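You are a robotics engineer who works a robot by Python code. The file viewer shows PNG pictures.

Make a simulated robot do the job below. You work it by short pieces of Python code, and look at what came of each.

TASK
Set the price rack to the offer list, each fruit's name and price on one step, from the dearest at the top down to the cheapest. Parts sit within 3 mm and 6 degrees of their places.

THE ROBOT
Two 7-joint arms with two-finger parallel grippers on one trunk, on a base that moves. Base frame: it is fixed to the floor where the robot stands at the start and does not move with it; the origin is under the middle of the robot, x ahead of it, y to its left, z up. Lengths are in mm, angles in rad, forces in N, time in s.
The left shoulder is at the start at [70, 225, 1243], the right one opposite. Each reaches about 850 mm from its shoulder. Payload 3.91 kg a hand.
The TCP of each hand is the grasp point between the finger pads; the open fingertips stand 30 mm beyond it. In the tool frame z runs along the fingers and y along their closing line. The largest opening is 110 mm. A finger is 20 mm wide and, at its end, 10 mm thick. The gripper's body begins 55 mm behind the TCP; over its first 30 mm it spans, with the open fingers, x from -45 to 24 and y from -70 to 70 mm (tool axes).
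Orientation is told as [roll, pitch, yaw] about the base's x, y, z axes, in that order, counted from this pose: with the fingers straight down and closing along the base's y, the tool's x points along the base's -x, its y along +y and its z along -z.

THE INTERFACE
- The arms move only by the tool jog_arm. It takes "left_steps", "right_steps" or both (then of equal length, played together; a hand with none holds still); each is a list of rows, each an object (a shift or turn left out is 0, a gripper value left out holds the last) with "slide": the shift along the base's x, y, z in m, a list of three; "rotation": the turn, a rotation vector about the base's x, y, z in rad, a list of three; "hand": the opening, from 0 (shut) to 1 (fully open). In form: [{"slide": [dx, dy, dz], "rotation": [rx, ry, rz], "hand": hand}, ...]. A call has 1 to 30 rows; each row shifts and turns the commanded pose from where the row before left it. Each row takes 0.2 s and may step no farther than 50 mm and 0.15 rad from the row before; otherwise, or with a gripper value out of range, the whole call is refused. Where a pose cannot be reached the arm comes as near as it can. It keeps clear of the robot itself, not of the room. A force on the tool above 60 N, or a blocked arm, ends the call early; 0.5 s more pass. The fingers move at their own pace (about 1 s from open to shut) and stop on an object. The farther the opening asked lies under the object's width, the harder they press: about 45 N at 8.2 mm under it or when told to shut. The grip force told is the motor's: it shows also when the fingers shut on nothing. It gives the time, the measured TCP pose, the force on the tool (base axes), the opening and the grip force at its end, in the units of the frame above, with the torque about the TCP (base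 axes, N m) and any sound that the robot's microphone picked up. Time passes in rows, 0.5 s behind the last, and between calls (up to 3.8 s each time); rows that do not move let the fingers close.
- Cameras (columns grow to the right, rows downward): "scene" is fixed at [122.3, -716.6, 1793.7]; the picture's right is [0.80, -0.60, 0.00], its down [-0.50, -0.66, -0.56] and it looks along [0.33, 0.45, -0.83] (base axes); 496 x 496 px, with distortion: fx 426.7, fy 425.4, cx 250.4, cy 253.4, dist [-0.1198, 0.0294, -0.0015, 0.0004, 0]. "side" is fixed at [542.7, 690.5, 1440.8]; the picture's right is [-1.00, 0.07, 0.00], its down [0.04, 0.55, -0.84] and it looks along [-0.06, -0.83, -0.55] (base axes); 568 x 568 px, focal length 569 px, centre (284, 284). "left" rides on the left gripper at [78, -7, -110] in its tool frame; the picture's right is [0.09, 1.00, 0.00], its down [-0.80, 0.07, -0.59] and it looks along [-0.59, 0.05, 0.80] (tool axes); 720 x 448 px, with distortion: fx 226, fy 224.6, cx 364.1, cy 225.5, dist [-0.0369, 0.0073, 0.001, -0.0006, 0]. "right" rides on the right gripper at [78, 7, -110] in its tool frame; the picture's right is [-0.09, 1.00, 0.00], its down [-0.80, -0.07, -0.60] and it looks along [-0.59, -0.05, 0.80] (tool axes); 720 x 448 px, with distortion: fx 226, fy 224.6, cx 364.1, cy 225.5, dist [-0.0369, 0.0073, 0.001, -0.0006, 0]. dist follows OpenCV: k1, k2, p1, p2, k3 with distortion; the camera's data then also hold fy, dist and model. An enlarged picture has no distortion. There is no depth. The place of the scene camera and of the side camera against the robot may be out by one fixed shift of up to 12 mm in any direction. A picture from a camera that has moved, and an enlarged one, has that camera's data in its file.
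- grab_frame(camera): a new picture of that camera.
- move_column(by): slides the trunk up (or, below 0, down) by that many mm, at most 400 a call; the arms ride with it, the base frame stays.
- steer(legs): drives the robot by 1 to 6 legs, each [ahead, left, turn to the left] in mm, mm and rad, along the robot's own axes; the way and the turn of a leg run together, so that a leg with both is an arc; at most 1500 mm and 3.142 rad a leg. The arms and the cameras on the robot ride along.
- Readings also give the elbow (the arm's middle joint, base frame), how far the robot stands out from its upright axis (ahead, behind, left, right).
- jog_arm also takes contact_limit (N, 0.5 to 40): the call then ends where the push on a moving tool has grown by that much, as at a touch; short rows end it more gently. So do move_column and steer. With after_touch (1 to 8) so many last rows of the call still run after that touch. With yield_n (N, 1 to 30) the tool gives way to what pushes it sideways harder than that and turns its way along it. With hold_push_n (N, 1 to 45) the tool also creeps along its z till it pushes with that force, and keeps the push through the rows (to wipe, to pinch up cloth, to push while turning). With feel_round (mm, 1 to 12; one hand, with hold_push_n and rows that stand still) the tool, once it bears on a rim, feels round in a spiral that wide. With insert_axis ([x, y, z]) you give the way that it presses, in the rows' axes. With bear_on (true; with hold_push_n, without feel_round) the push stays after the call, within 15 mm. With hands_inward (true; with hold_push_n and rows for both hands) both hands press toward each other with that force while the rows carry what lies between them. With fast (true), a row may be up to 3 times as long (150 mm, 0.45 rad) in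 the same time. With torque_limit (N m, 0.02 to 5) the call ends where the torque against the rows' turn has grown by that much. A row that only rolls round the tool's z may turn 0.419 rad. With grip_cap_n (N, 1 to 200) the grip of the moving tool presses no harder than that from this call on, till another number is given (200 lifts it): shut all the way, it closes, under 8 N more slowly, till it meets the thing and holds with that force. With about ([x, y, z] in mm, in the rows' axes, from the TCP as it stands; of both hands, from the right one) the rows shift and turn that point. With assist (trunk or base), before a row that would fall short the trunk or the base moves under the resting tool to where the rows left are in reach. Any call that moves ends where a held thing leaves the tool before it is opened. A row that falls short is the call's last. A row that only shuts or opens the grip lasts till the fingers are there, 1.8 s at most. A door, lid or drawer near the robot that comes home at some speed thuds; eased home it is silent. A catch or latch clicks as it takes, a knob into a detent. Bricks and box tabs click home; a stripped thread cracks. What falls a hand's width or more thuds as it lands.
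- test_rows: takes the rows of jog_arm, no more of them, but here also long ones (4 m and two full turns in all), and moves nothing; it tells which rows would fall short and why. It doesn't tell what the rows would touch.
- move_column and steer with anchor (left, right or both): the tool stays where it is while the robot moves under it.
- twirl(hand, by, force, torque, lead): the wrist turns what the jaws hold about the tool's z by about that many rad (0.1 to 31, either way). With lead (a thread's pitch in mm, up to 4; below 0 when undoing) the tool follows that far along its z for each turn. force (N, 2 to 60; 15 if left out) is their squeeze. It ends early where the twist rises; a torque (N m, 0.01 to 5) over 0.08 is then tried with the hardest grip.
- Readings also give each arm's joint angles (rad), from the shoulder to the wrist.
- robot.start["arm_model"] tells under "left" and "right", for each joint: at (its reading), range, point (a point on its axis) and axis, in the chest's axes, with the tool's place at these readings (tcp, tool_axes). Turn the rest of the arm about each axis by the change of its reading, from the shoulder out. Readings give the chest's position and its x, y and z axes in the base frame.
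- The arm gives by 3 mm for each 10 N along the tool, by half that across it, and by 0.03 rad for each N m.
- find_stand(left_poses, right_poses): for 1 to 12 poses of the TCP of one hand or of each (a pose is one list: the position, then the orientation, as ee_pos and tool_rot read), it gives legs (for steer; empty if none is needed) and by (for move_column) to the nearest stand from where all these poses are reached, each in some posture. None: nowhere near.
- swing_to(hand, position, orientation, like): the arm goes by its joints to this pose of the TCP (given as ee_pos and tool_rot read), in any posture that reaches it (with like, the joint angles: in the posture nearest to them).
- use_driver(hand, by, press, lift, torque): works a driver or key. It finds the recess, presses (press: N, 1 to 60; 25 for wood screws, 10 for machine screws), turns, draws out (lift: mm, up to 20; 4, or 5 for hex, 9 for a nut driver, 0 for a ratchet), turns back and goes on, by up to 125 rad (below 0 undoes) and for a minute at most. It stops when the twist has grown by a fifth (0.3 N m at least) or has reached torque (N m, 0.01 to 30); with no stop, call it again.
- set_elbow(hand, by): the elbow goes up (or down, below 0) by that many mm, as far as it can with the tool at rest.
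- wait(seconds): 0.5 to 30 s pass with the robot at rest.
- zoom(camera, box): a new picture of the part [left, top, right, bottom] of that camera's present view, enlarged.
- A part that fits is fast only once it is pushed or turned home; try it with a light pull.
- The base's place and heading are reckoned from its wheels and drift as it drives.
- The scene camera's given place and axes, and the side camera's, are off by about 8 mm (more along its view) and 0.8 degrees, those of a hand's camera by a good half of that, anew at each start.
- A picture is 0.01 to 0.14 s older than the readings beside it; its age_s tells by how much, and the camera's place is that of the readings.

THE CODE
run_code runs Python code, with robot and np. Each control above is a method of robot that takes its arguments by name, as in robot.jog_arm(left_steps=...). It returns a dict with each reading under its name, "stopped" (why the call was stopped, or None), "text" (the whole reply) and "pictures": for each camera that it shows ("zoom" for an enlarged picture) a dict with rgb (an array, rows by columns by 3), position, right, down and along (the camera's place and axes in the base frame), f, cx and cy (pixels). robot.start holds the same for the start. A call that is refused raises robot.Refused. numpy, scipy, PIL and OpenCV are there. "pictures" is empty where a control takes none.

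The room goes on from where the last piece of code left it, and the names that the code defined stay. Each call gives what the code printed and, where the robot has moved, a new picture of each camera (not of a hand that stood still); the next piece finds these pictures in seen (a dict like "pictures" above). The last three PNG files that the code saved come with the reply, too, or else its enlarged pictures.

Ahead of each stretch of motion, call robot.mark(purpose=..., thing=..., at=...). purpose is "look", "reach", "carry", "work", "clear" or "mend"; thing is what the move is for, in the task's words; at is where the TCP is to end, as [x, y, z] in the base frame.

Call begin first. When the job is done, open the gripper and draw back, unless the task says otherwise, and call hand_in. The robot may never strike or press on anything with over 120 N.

Request:
begin()

```text
The code runs in /workdir/runs/start0.
clock: 0.0
left_ee_pos: [385.5, 271.4, 1158.2]
left_tool_rot: [-0.001, -0.001, 0.0]
left_ft_force: [0.2, -0.5, -0.4]
left_torque: [0.03, -0.01, 0.03]
left_finger_gap: 110.1
left_gripper_force: 0.1
left_joint angles: [-0.194, 2.349, 0.538, 2.152, -1.267, 0.747, 2.569]
left_elbow: [125.9, 431.6, 1452.8]
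right_ee_pos: [486.2, -136.6, 1218.2]
right_tool_rot: [0.001, 0.001, 0.0]
right_ft_force: [0.4, -0.2, -0.1]
right_torque: [0.01, 0.0, 0.0]
right_finger_gap: 109.9
right_gripper_force: 0.1
right_joint angles: [2.506, 0.382, -2.143, 1.574, -1.461, 0.841, 2.552]
right_elbow: [248.3, -321.3, 1463.9]
trunk travel left (down, up): [-738.0, 202.0]
robot x, y, heading: [0.1, 1.5, -0.002]
stands out: [539.0, 265.0, 512.0, 398.0]
chest position: [4.7, 0.5, 1242.8]
chest axes: [[1.0, 0.0, -0.0035], [0.0, 1.0, -0.0007], [0.0035, 0.0007, 1.0]]
at 0 s; pictures: scene, right, left, side
```

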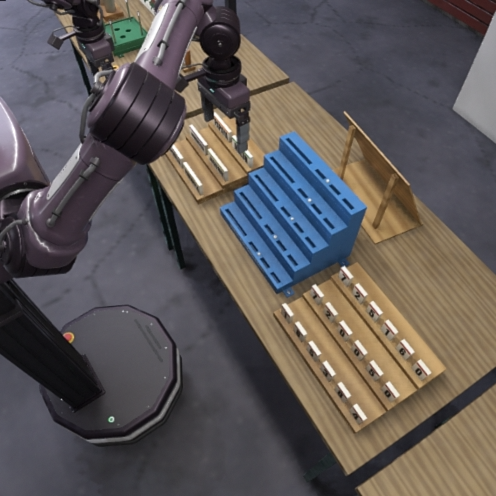

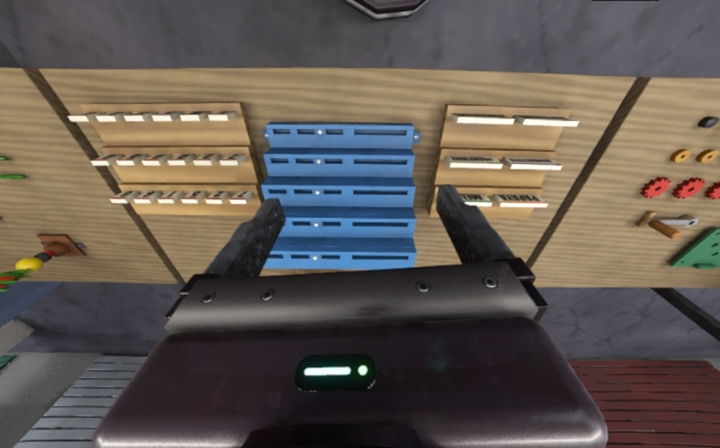

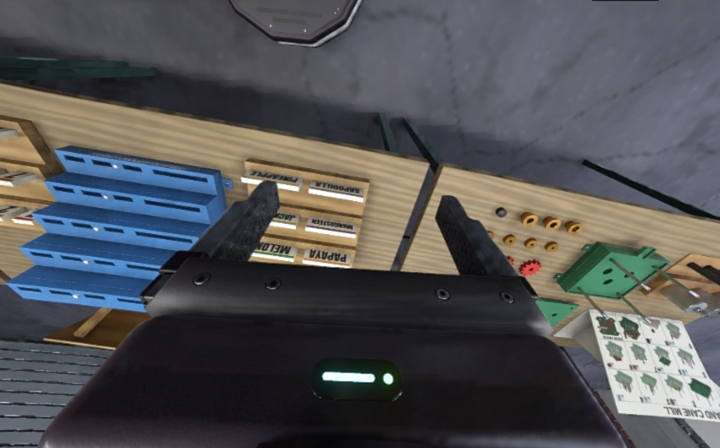

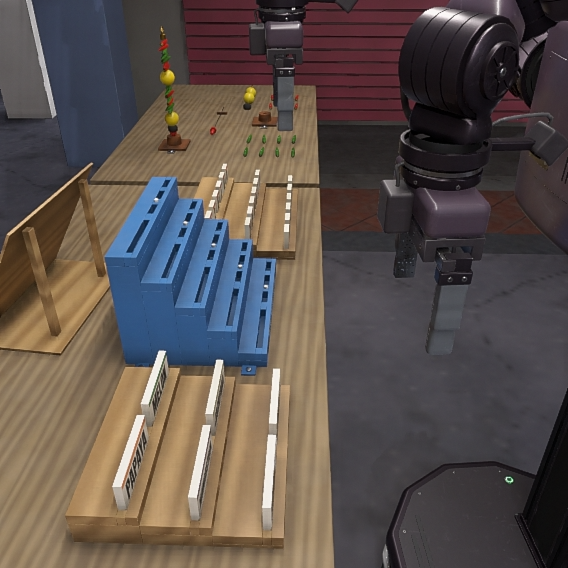

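```python
import numpy as np, cv2
from PIL import Image
print(robot.start.keys())
for k,v in robot.start['pictures'].items():
    print(k,{a:(b if a!='rgb' else b.shape) for a,b in v.items()})
print(robot.start['arm_model'])
def sv(p,name):
    Image.fromarray(p['rgb']).save(name)
z=robot.zoom(camera='scene',box=[300,90,450,250]); sv(z['pictures']['zoom'],'a.png'); print(z['text'])
z=robot.zoom(camera='scene',box=[265,255,455,445]); sv(z['pictures']['zoom'],'b.png')
z=robot.zoom(camera='side',box=[0,140,300,440]); sv(z['pictures']['zoom'],'c.png')
print({a:(b if a!='rgb' else b.shape) for a,b in z['pictures']['zoom'].items()})
```

```text
dict_keys(['stopped', 'text', 'clock', 'left_ee_pos', 'left_tool_rot', 'left_ft_force', 'left_torque', 'left_finger_gap', 'left_gripper_force', 'left_joint angles', 'left_elbow', 'right_ee_pos', 'right_tool_rot', 'right_ft_force', 'right_torque', 'right_finger_gap', 'right_gripper_force', 'right_joint angles', 'right_elbow', 'trunk travel left (down, up)', 'robot x, y, heading', 'stands out', 'chest position', 'chest axes', 'pictures', 'arm_model'])
scene {'position': array([ 122.3, -716.6, 1793.7]), 'right': array([ 0.7999, -0.6002,  0.    ]), 'down': array([-0.4986, -0.6645, -0.5566]), 'along': array([ 0.334 ,  0.4452, -0.8308]), 'f': 426.7, 'cx': 250.4, 'cy': 253.4, 'fy': 425.4, 'dist': array([-0.1198,  0.0294, -0.0015,  0.0004,  0.    ]), 'model': 'radial', 'age_s': 0.114, 'rgb': (496, 496, 3)}
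right {'position': array([ 409. , -129.2, 1329. ]), 'right': array([8.640e-02, 9.962e-01, 8.000e-04]), 'down': array([ 0.8024, -0.07  ,  0.5926]), 'along': array([ 0.5905, -0.0505, -0.8055]), 'f': 226.0, 'cx': 364.1, 'cy': 225.5, 'fy': 224.6, 'dist': array([-0.0369,  0.0073,  0.001 , -0.0006,  0.    ]), 'model': 'radial', 'age_s': 0.121, 'rgb': (448, 720, 3)}
left {'position': array([ 307.3,  264. , 1268.3]), 'right': array([-8.800e-02,  9.961e-01, -1.000e-04]), 'down': array([0.8017, 0.0708, 0.5935]), 'along': array([ 0.5912,  0.0522, -0.8048]), 'f': 226.0, 'cx': 364.1, 'cy': 225.5, 'fy': 224.6, 'dist': array([-0.0369,  0.0073,  0.001 , -0.0006,  0.    ]), 'model': 'radial', 'age_s': 0.094, 'rgb': (448, 720, 3)}
side {'position': array([ 542.7,  690.5, 1440.8]), 'right': array([-0.9978,  0.0658,  0.    ]), 'down': array([ 0.036 ,  0.5467, -0.8365]), 'along': array([-0.055 , -0.8347, -0.5479]), 'f': 569.0, 'cx': 284.0, 'cy': 284.0, 'age_s': 0.096, 'rgb': (568, 568, 3)}
{'left': {'at': [-0.19426, 2.34886, 0.53721, 2.15251, -1.26659, 0.74665, 2.5686], 'range': [[-1.15192, 2.96706], [-0.40143, 2.56563], [-2.56563, 2.56563], [0.03491, 2.51327], [-1.46608, 1.46608], [-2.00713, 2.00713], [-3.00197, 3.00197]], 'point': [[65.7, 154.1, 0.5], [65.7, 224.1, 0.6], [77.6, 288.2, 62.6], [123.8, 430.5, 211.4], [332.6, 241.4, 163.4], [375.7, 269.1, 108.7], [376.0, 269.1, 53.7]], 'axis': [[0.0, -1.0, -0.0007], [0.9819, 0.0001, -0.1896], [-0.133, -0.7118, -0.6897], [0.3864, 0.6035, -0.6974], [-0.6126, -0.3973, -0.6832], [-0.542, 0.8404, -0.0027], [-0.0061, -0.0008, 1.0]], 'slides': [False, False, False, False, False, False, False], 'tcp': [376.9, 269.2, -81.3], 'tool_axes': [[-1.0, 0.0001, -0.0061], [0.0001, 1.0, 0.0008], [0.0061, 0.0008, -1.0]]}, 'right': {'at': [2.50647, 0.38205, -2.14326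, 1.57376, -1.46136, 0.8409, 2.55219], 'range': [[-1.15192, 2.96706], [-0.40143, 2.56563], [-2.56563, 2.56563], [0.03491, 2.51327], [-1.46608, 1.46608], [-2.00713, 2.00713], [-3.00197, 3.00197]], 'point': [[65.7, -155.9, 0.3], [65.7, -225.9, 0.3], [115.0, -259.5, 67.6], [242.5, -322.3, 223.5], [430.3, -107.1, 219.0], [477.1, -138.1, 169.2], [477.4, -138.1, 114.2]], 'axis': [[0.0, -1.0, -0.0007], [0.8071, 0.0004, -0.5904], [0.5478, -0.3734, 0.7486], [-0.5591, 0.5022, 0.6597], [0.5496, -0.3711, 0.7484], [0.5559, 0.8312, 0.0039], [0.0061, 0.0006, -1.0]], 'slides': [False, False, False, False, False, False, False], 'tcp': [478.3, -138.0, -20.8], 'tool_axes': [[-1.0, 0.0, -0.0061], [0.0, 1.0, 0.0006], [0.0061, 0.0006, -1.0]]}}
2.96 times; it has an f, cx and cy of its own
{'position': array([ 542.7,  690.5, 1440.8]), 'right': array([-0.9978,  0.0658,  0.    ]), 'down': array([ 0.036 ,  0.5467, -0.8365]), 'along': array([-0.055 , -0.8347, -0.5479]), 'f': 1077.3, 'cx': 537.7, 'cy': 272.6, 'age_s': 0.096, 'rgb': (568, 568, 3)}
at 0 s; pictures: a.png, b.png, c.png
```

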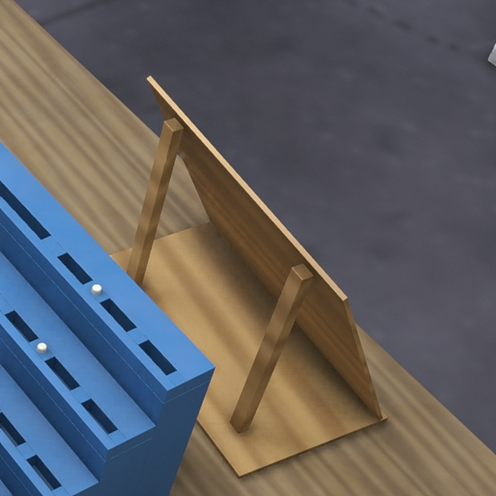

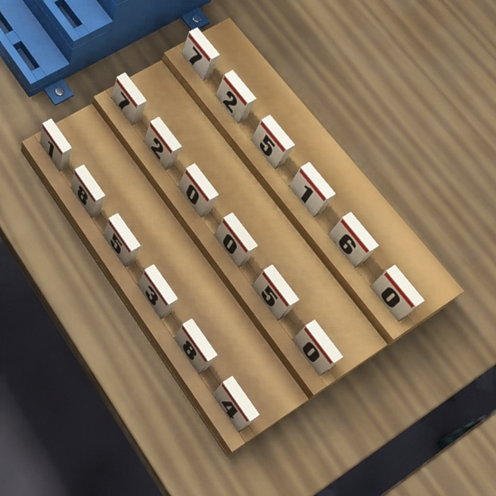

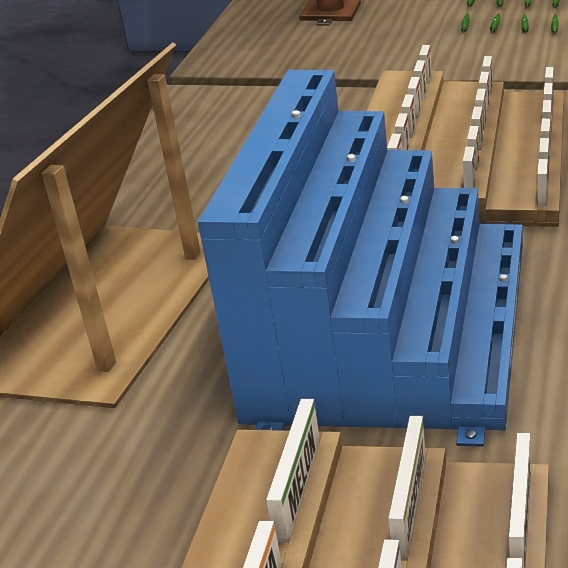

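```python
def Z(cam,box,name=None,scale=1):
    p=robot.zoom(camera=cam,box=box)['pictures']['zoom']
    if name:
        im=Image.fromarray(p['rgb'])
        if scale!=1: im=im.resize((int(im.width*scale),int(im.height*scale)),Image.LANCZOS)
        im.save(name)
    return p
def Kof(p):
    return np.array([[p['f'],0,p['cx']],[0,p.get('fy',p['f']),p['cy']],[0,0,1.]]), np.array(p.get('dist',np.zeros(5)),float)
def Rof(p): return np.array([p['right'],p['down'],p['along']],float)
def ray(p,uv):
    K,d=Kof(p)
    n=cv2.undistortPoints(np.array([[uv]],float),K,d)[0,0]
    v=Rof(p).T@np.array([n[0],n[1],1.]); return np.array(p['position'],float),v/np.linalg.norm(v)
def proj(p,X):
    K,d=Kof(p); X=np.atleast_2d(np.array(X,float))
    c=(X-p['position'])@Rof(p).T
    return cv2.projectPoints(c,np.zeros(3),np.zeros(3),K,d)[0][:,0]
def atz(p,uv,z):
    o,v=ray(p,uv); return o+v*(z-o[2])/v[2]
def tri(obs):
    A=np.zeros((3,3));b=np.zeros(3);rs=[ray(p,uv) for p,uv in obs]
    for o,v in rs:
        M=np.eye(3)-np.outer(v,v);A+=M;b+=M@o
    X=np.linalg.solve(A,b)
    return X,[round(float(np.linalg.norm(np.cross(X-o,v))),1) for o,v in rs]
np.set_printoptions(precision=2,suppress=True,linewidth=150)
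S0=robot.start['pictures']
sc_rack=Z('scene',[205,125,385,305],'a.png',2)
si_rack=Z('side',[85,165,305,385],'b.png',2)
r_rack=Z('right',[210,110,470,272],'c.png',2)
```

```text
at 0 s; pictures: a.png, b.png, c.png
```

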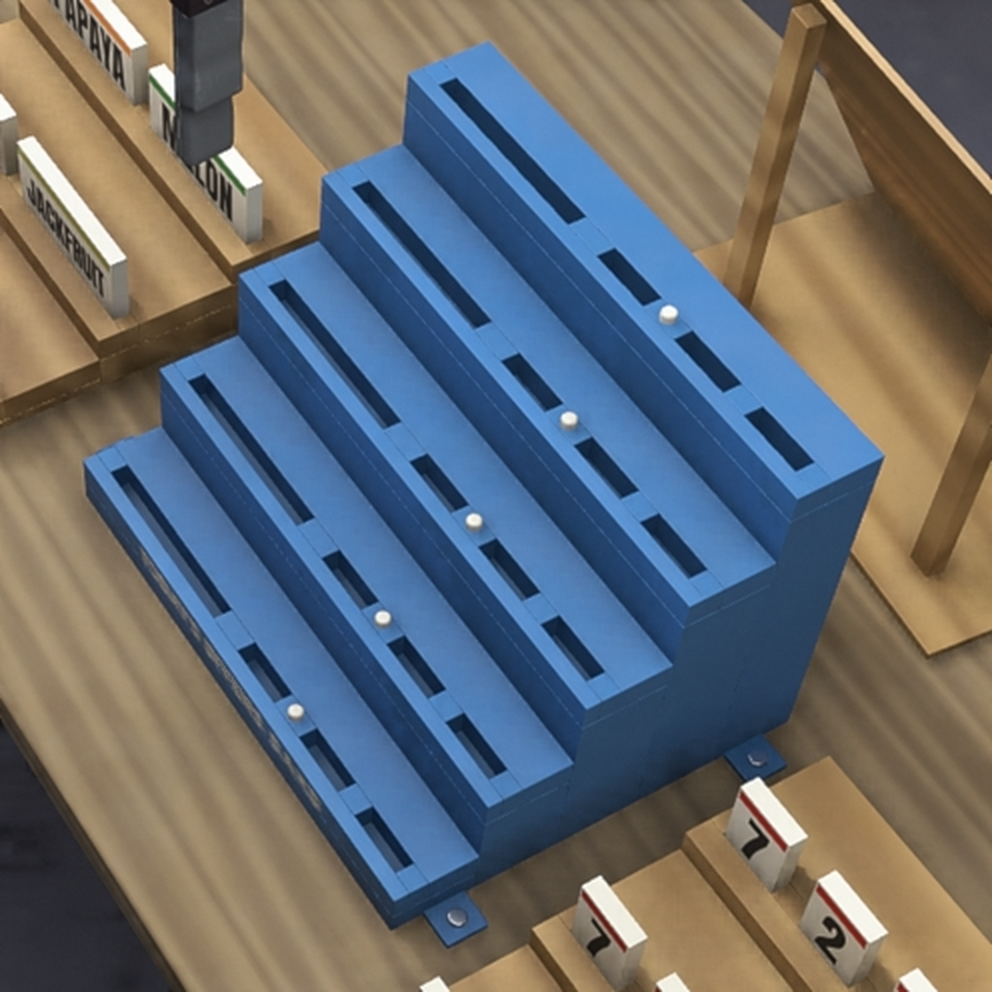

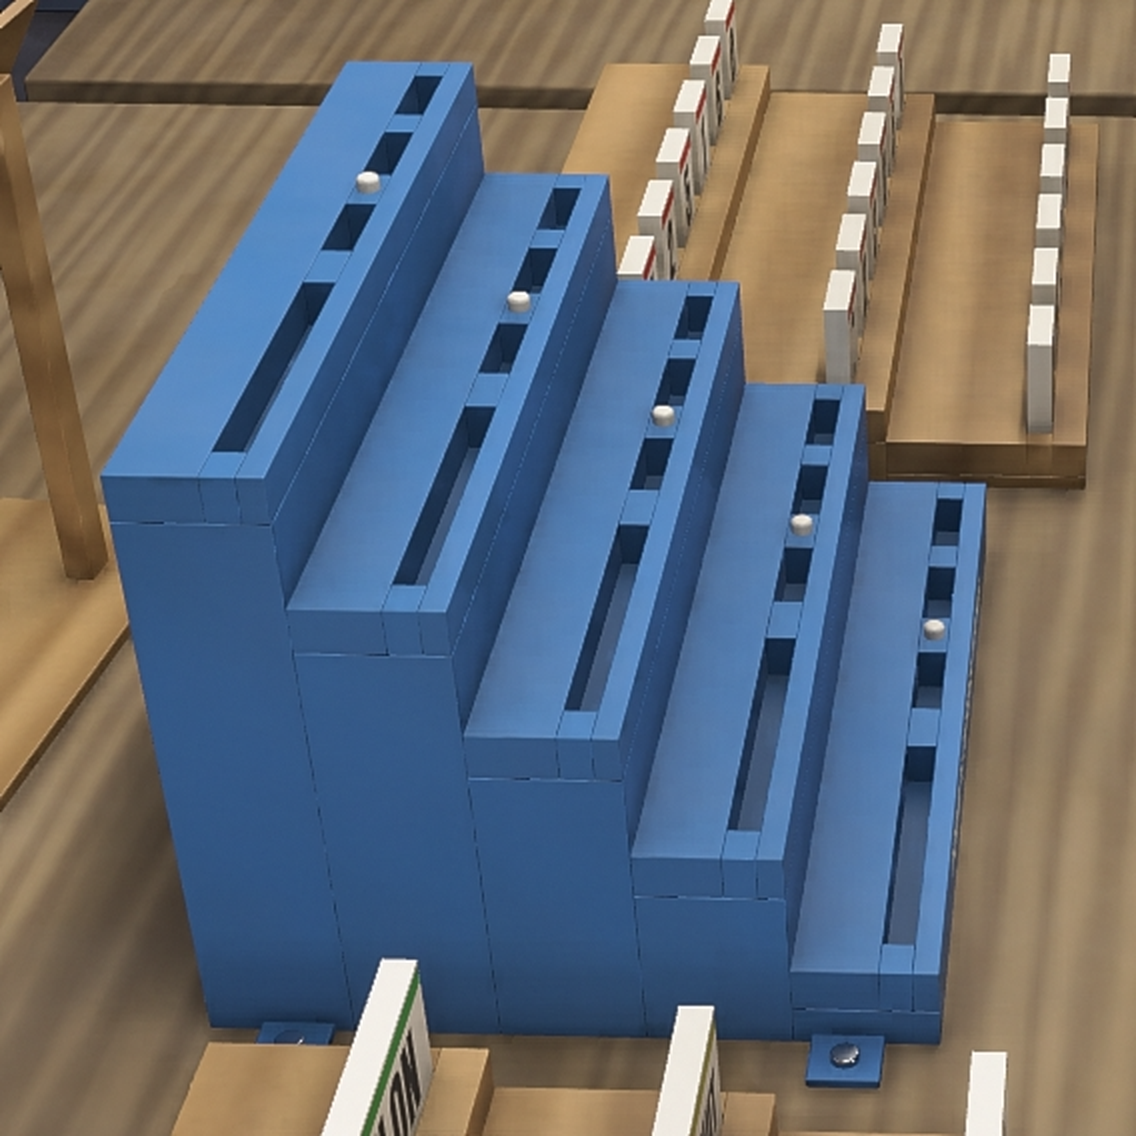

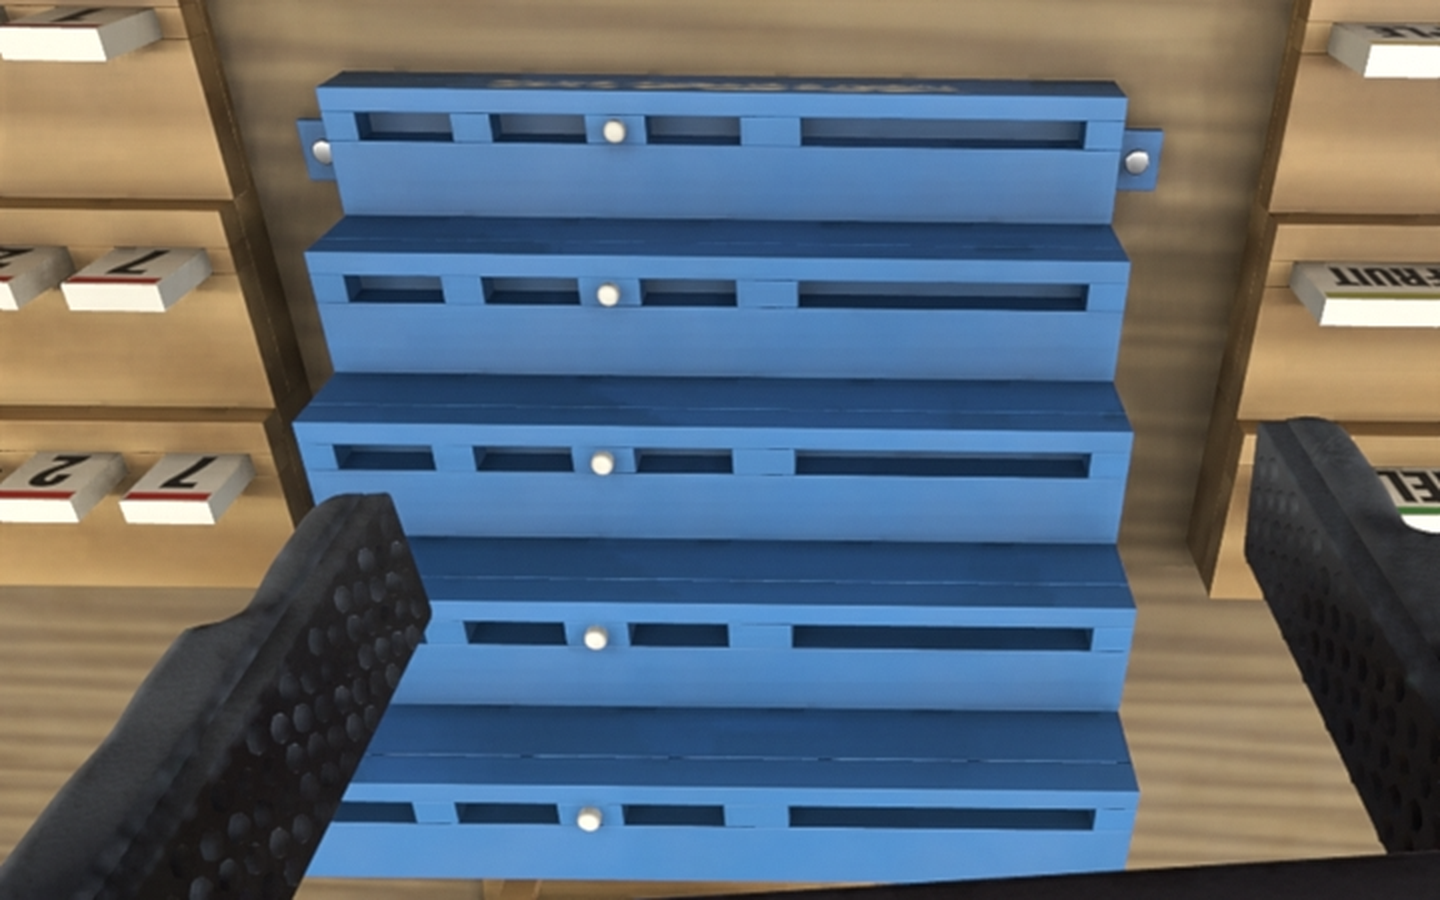

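```python
sc_nm=Z('scene',[155,100,275,220],'a.png',2)
si_nm=Z('side',[60,325,300,565],'b.png',2)
l_nm=Z('left',[200,145,410,275],'c.png',2)
```

```text
at 0 s; pictures: a.png, b.png, c.png
```

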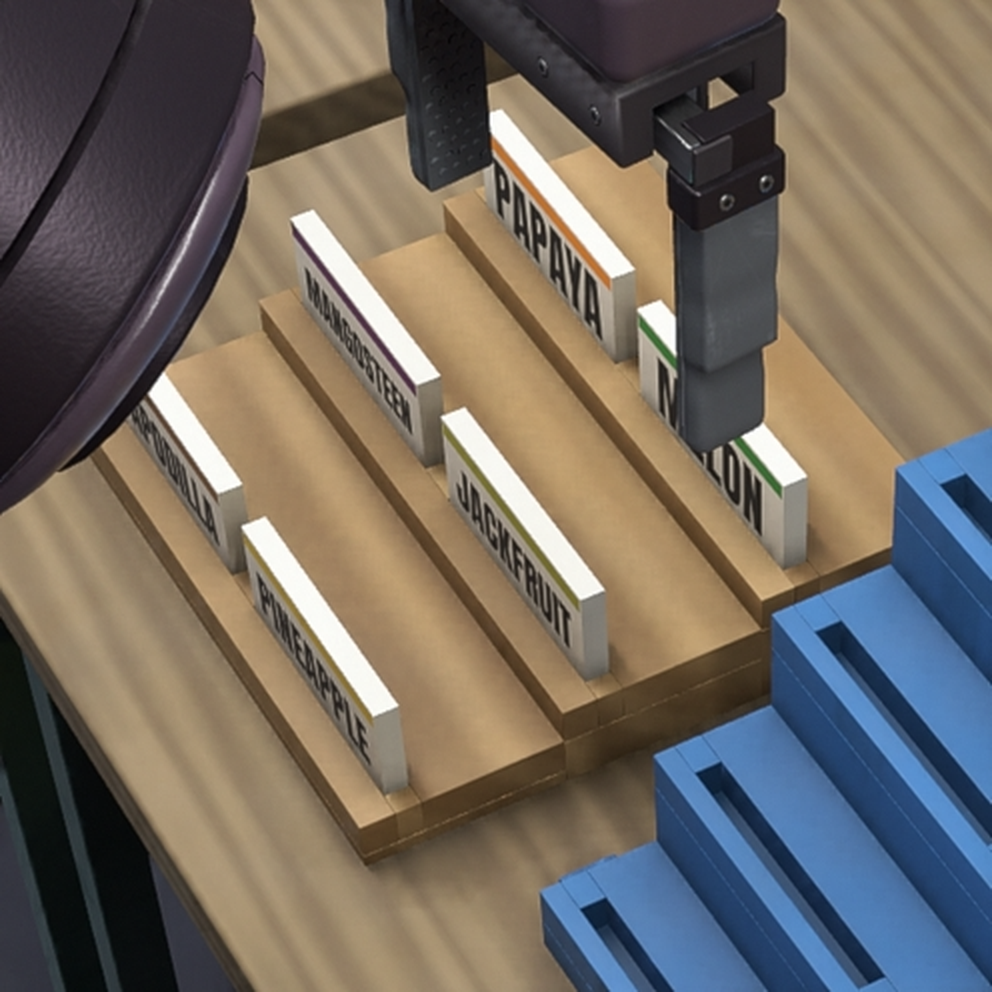

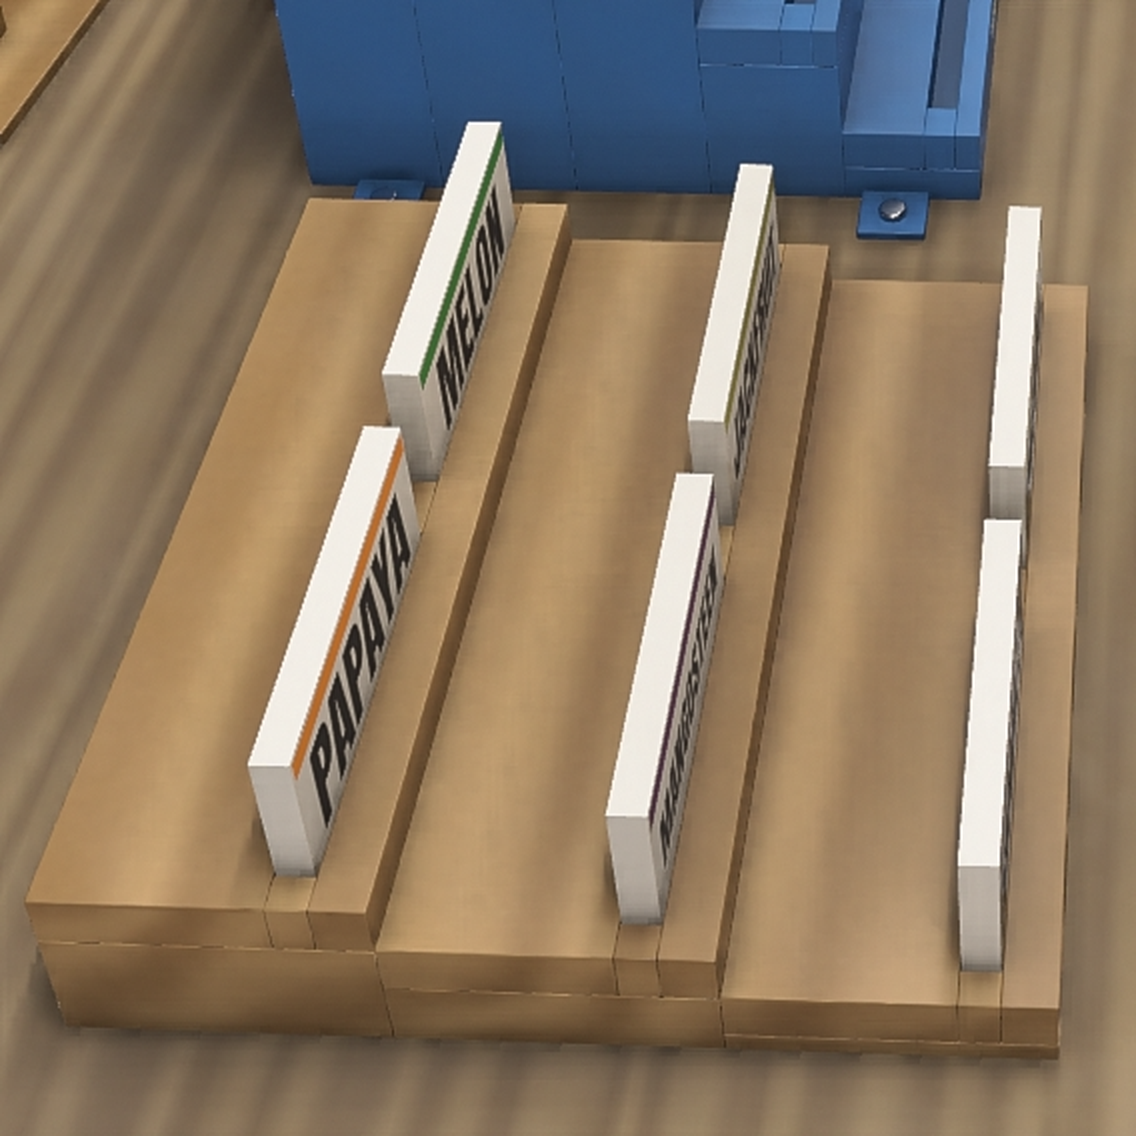

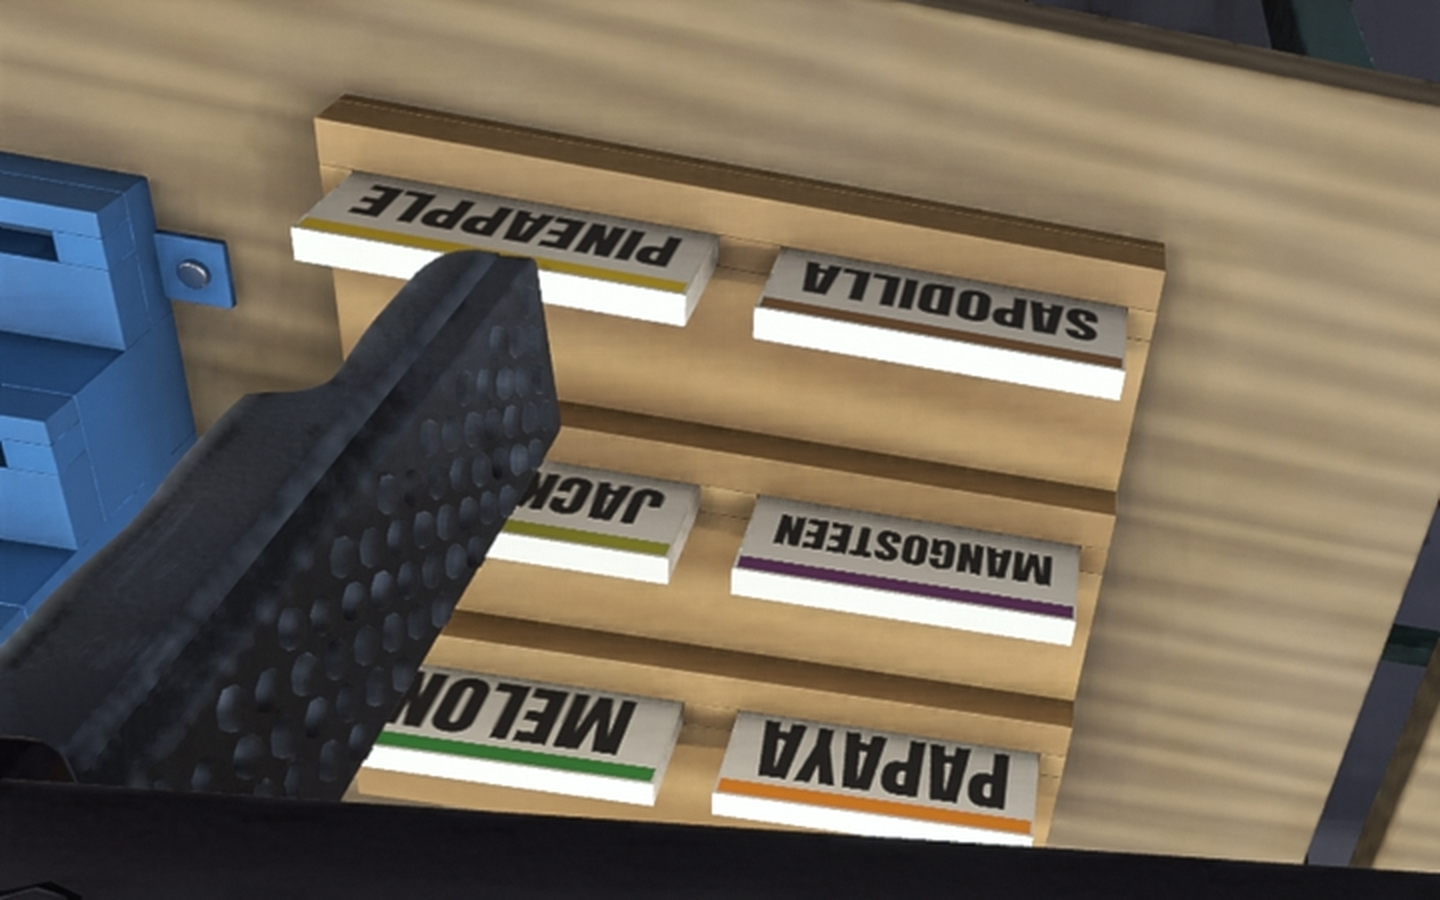

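```python
r_dg=Z('right',[60,95,270,225],'a.png',2)
r_nm=Z('right',[410,95,600,213],'b.png',2)
l_rack=Z('left',[0,135,290,315],'c.png',2)
```

```text
at 0 s; pictures: a.png, b.png, c.png
```

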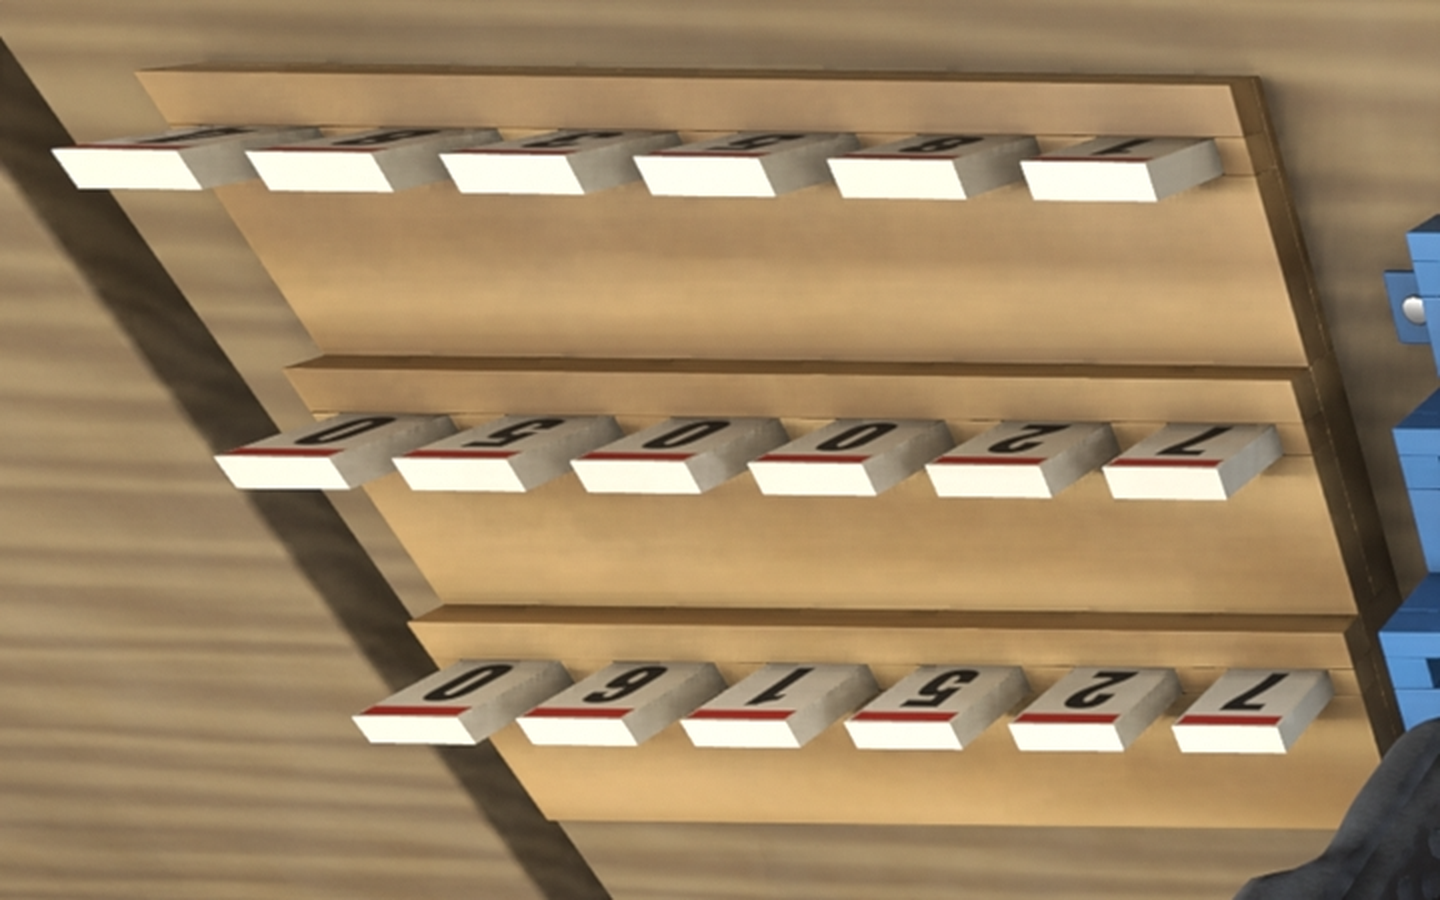

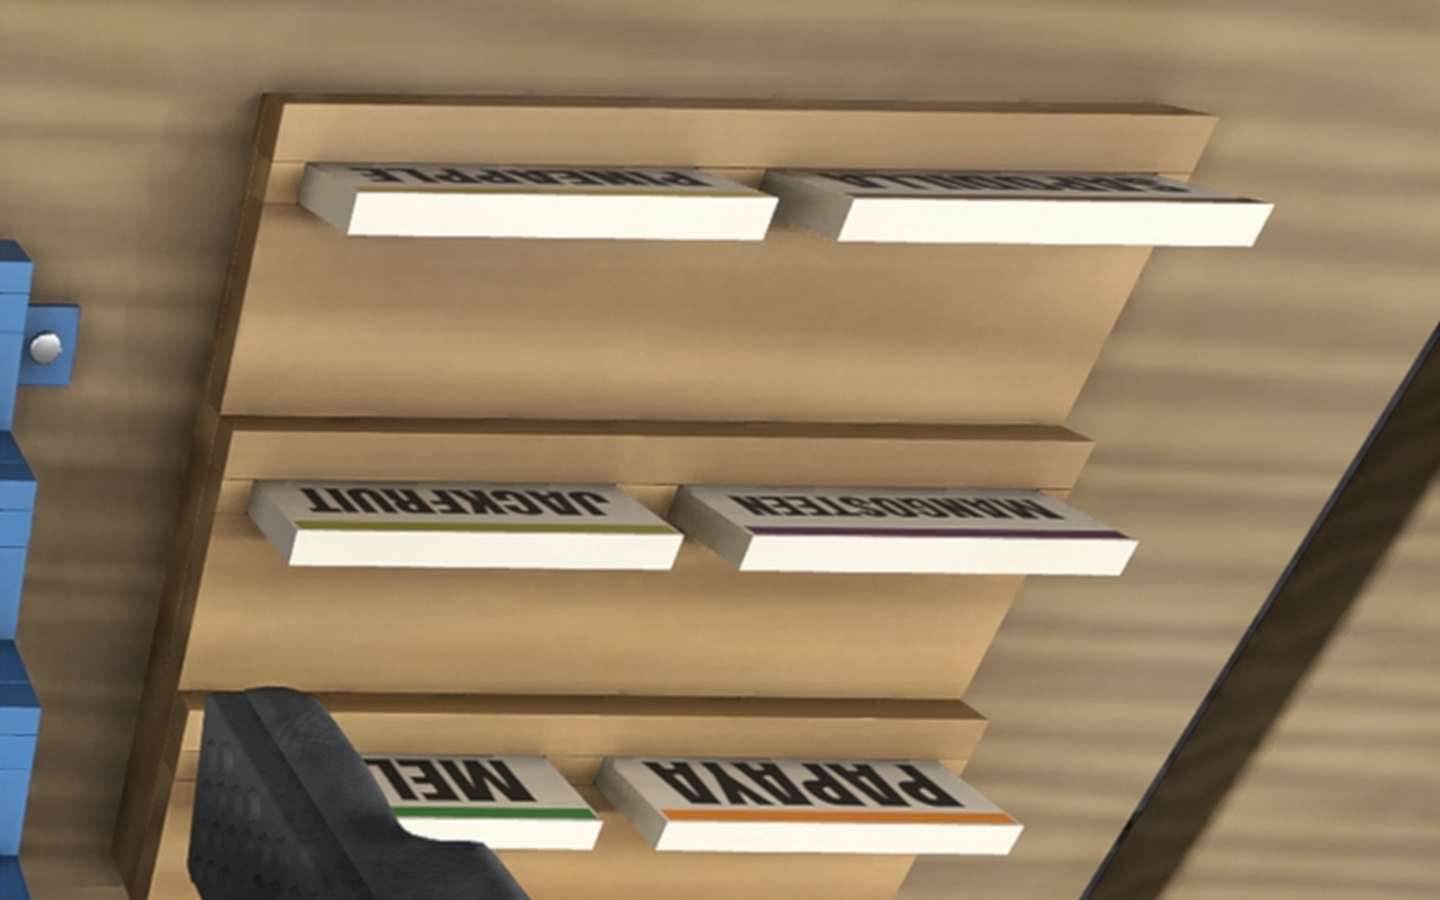

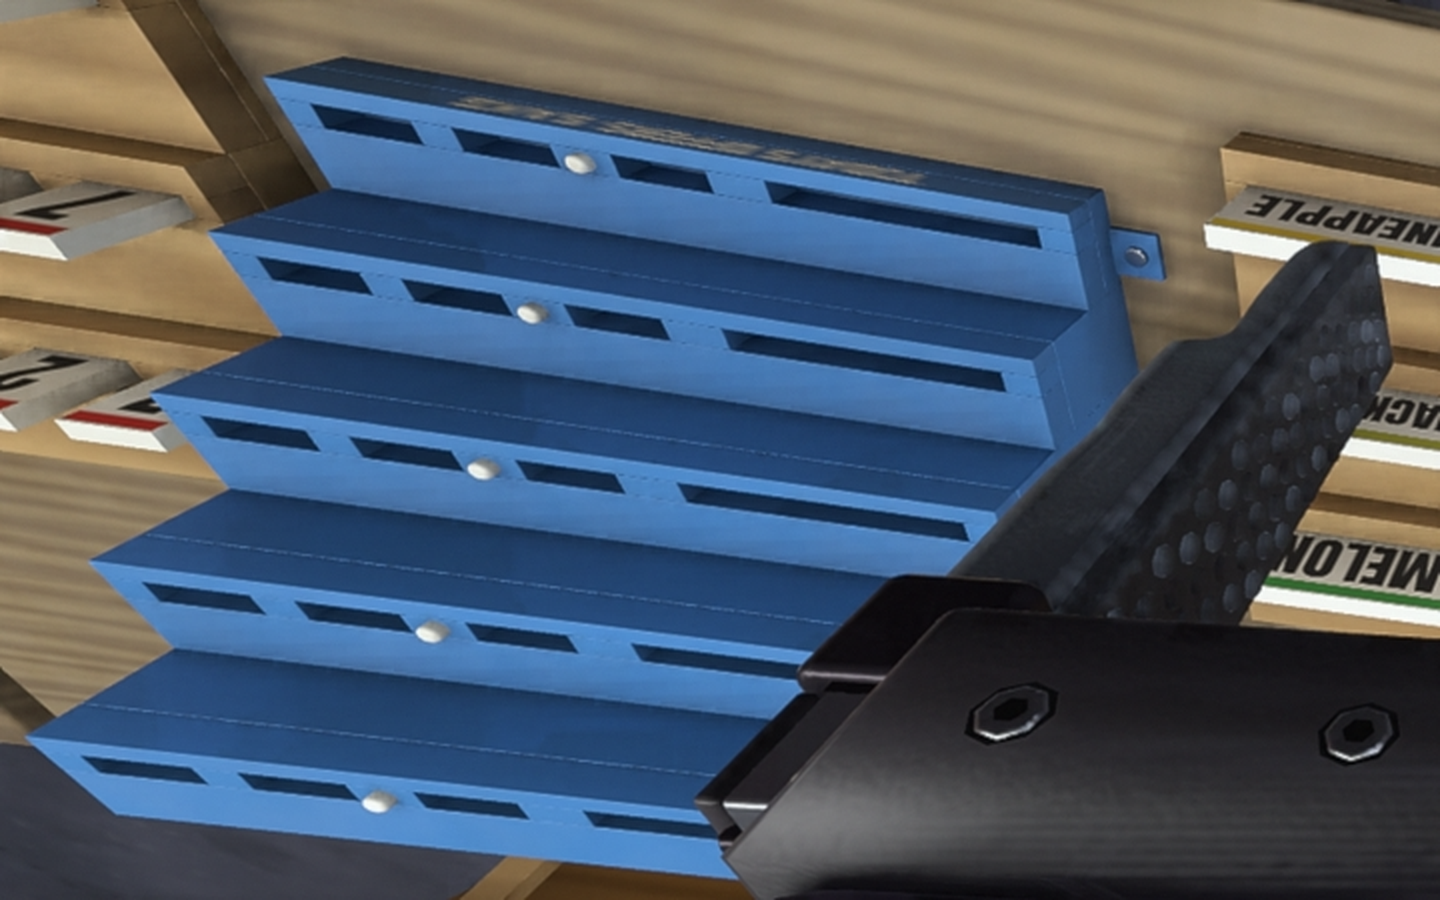

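```python
sc_dg=Z('scene',[270,258,450,438],'a.png',2)
si_dg=Z('side',[190,155,305,270],'b.png',2)
sc_bd=Z('scene',[290,95,450,255],'c.png',2)
si_bd=Z('side',[0,150,220,370])
```

```text
at 0 s; pictures: a.png, b.png, c.png
```

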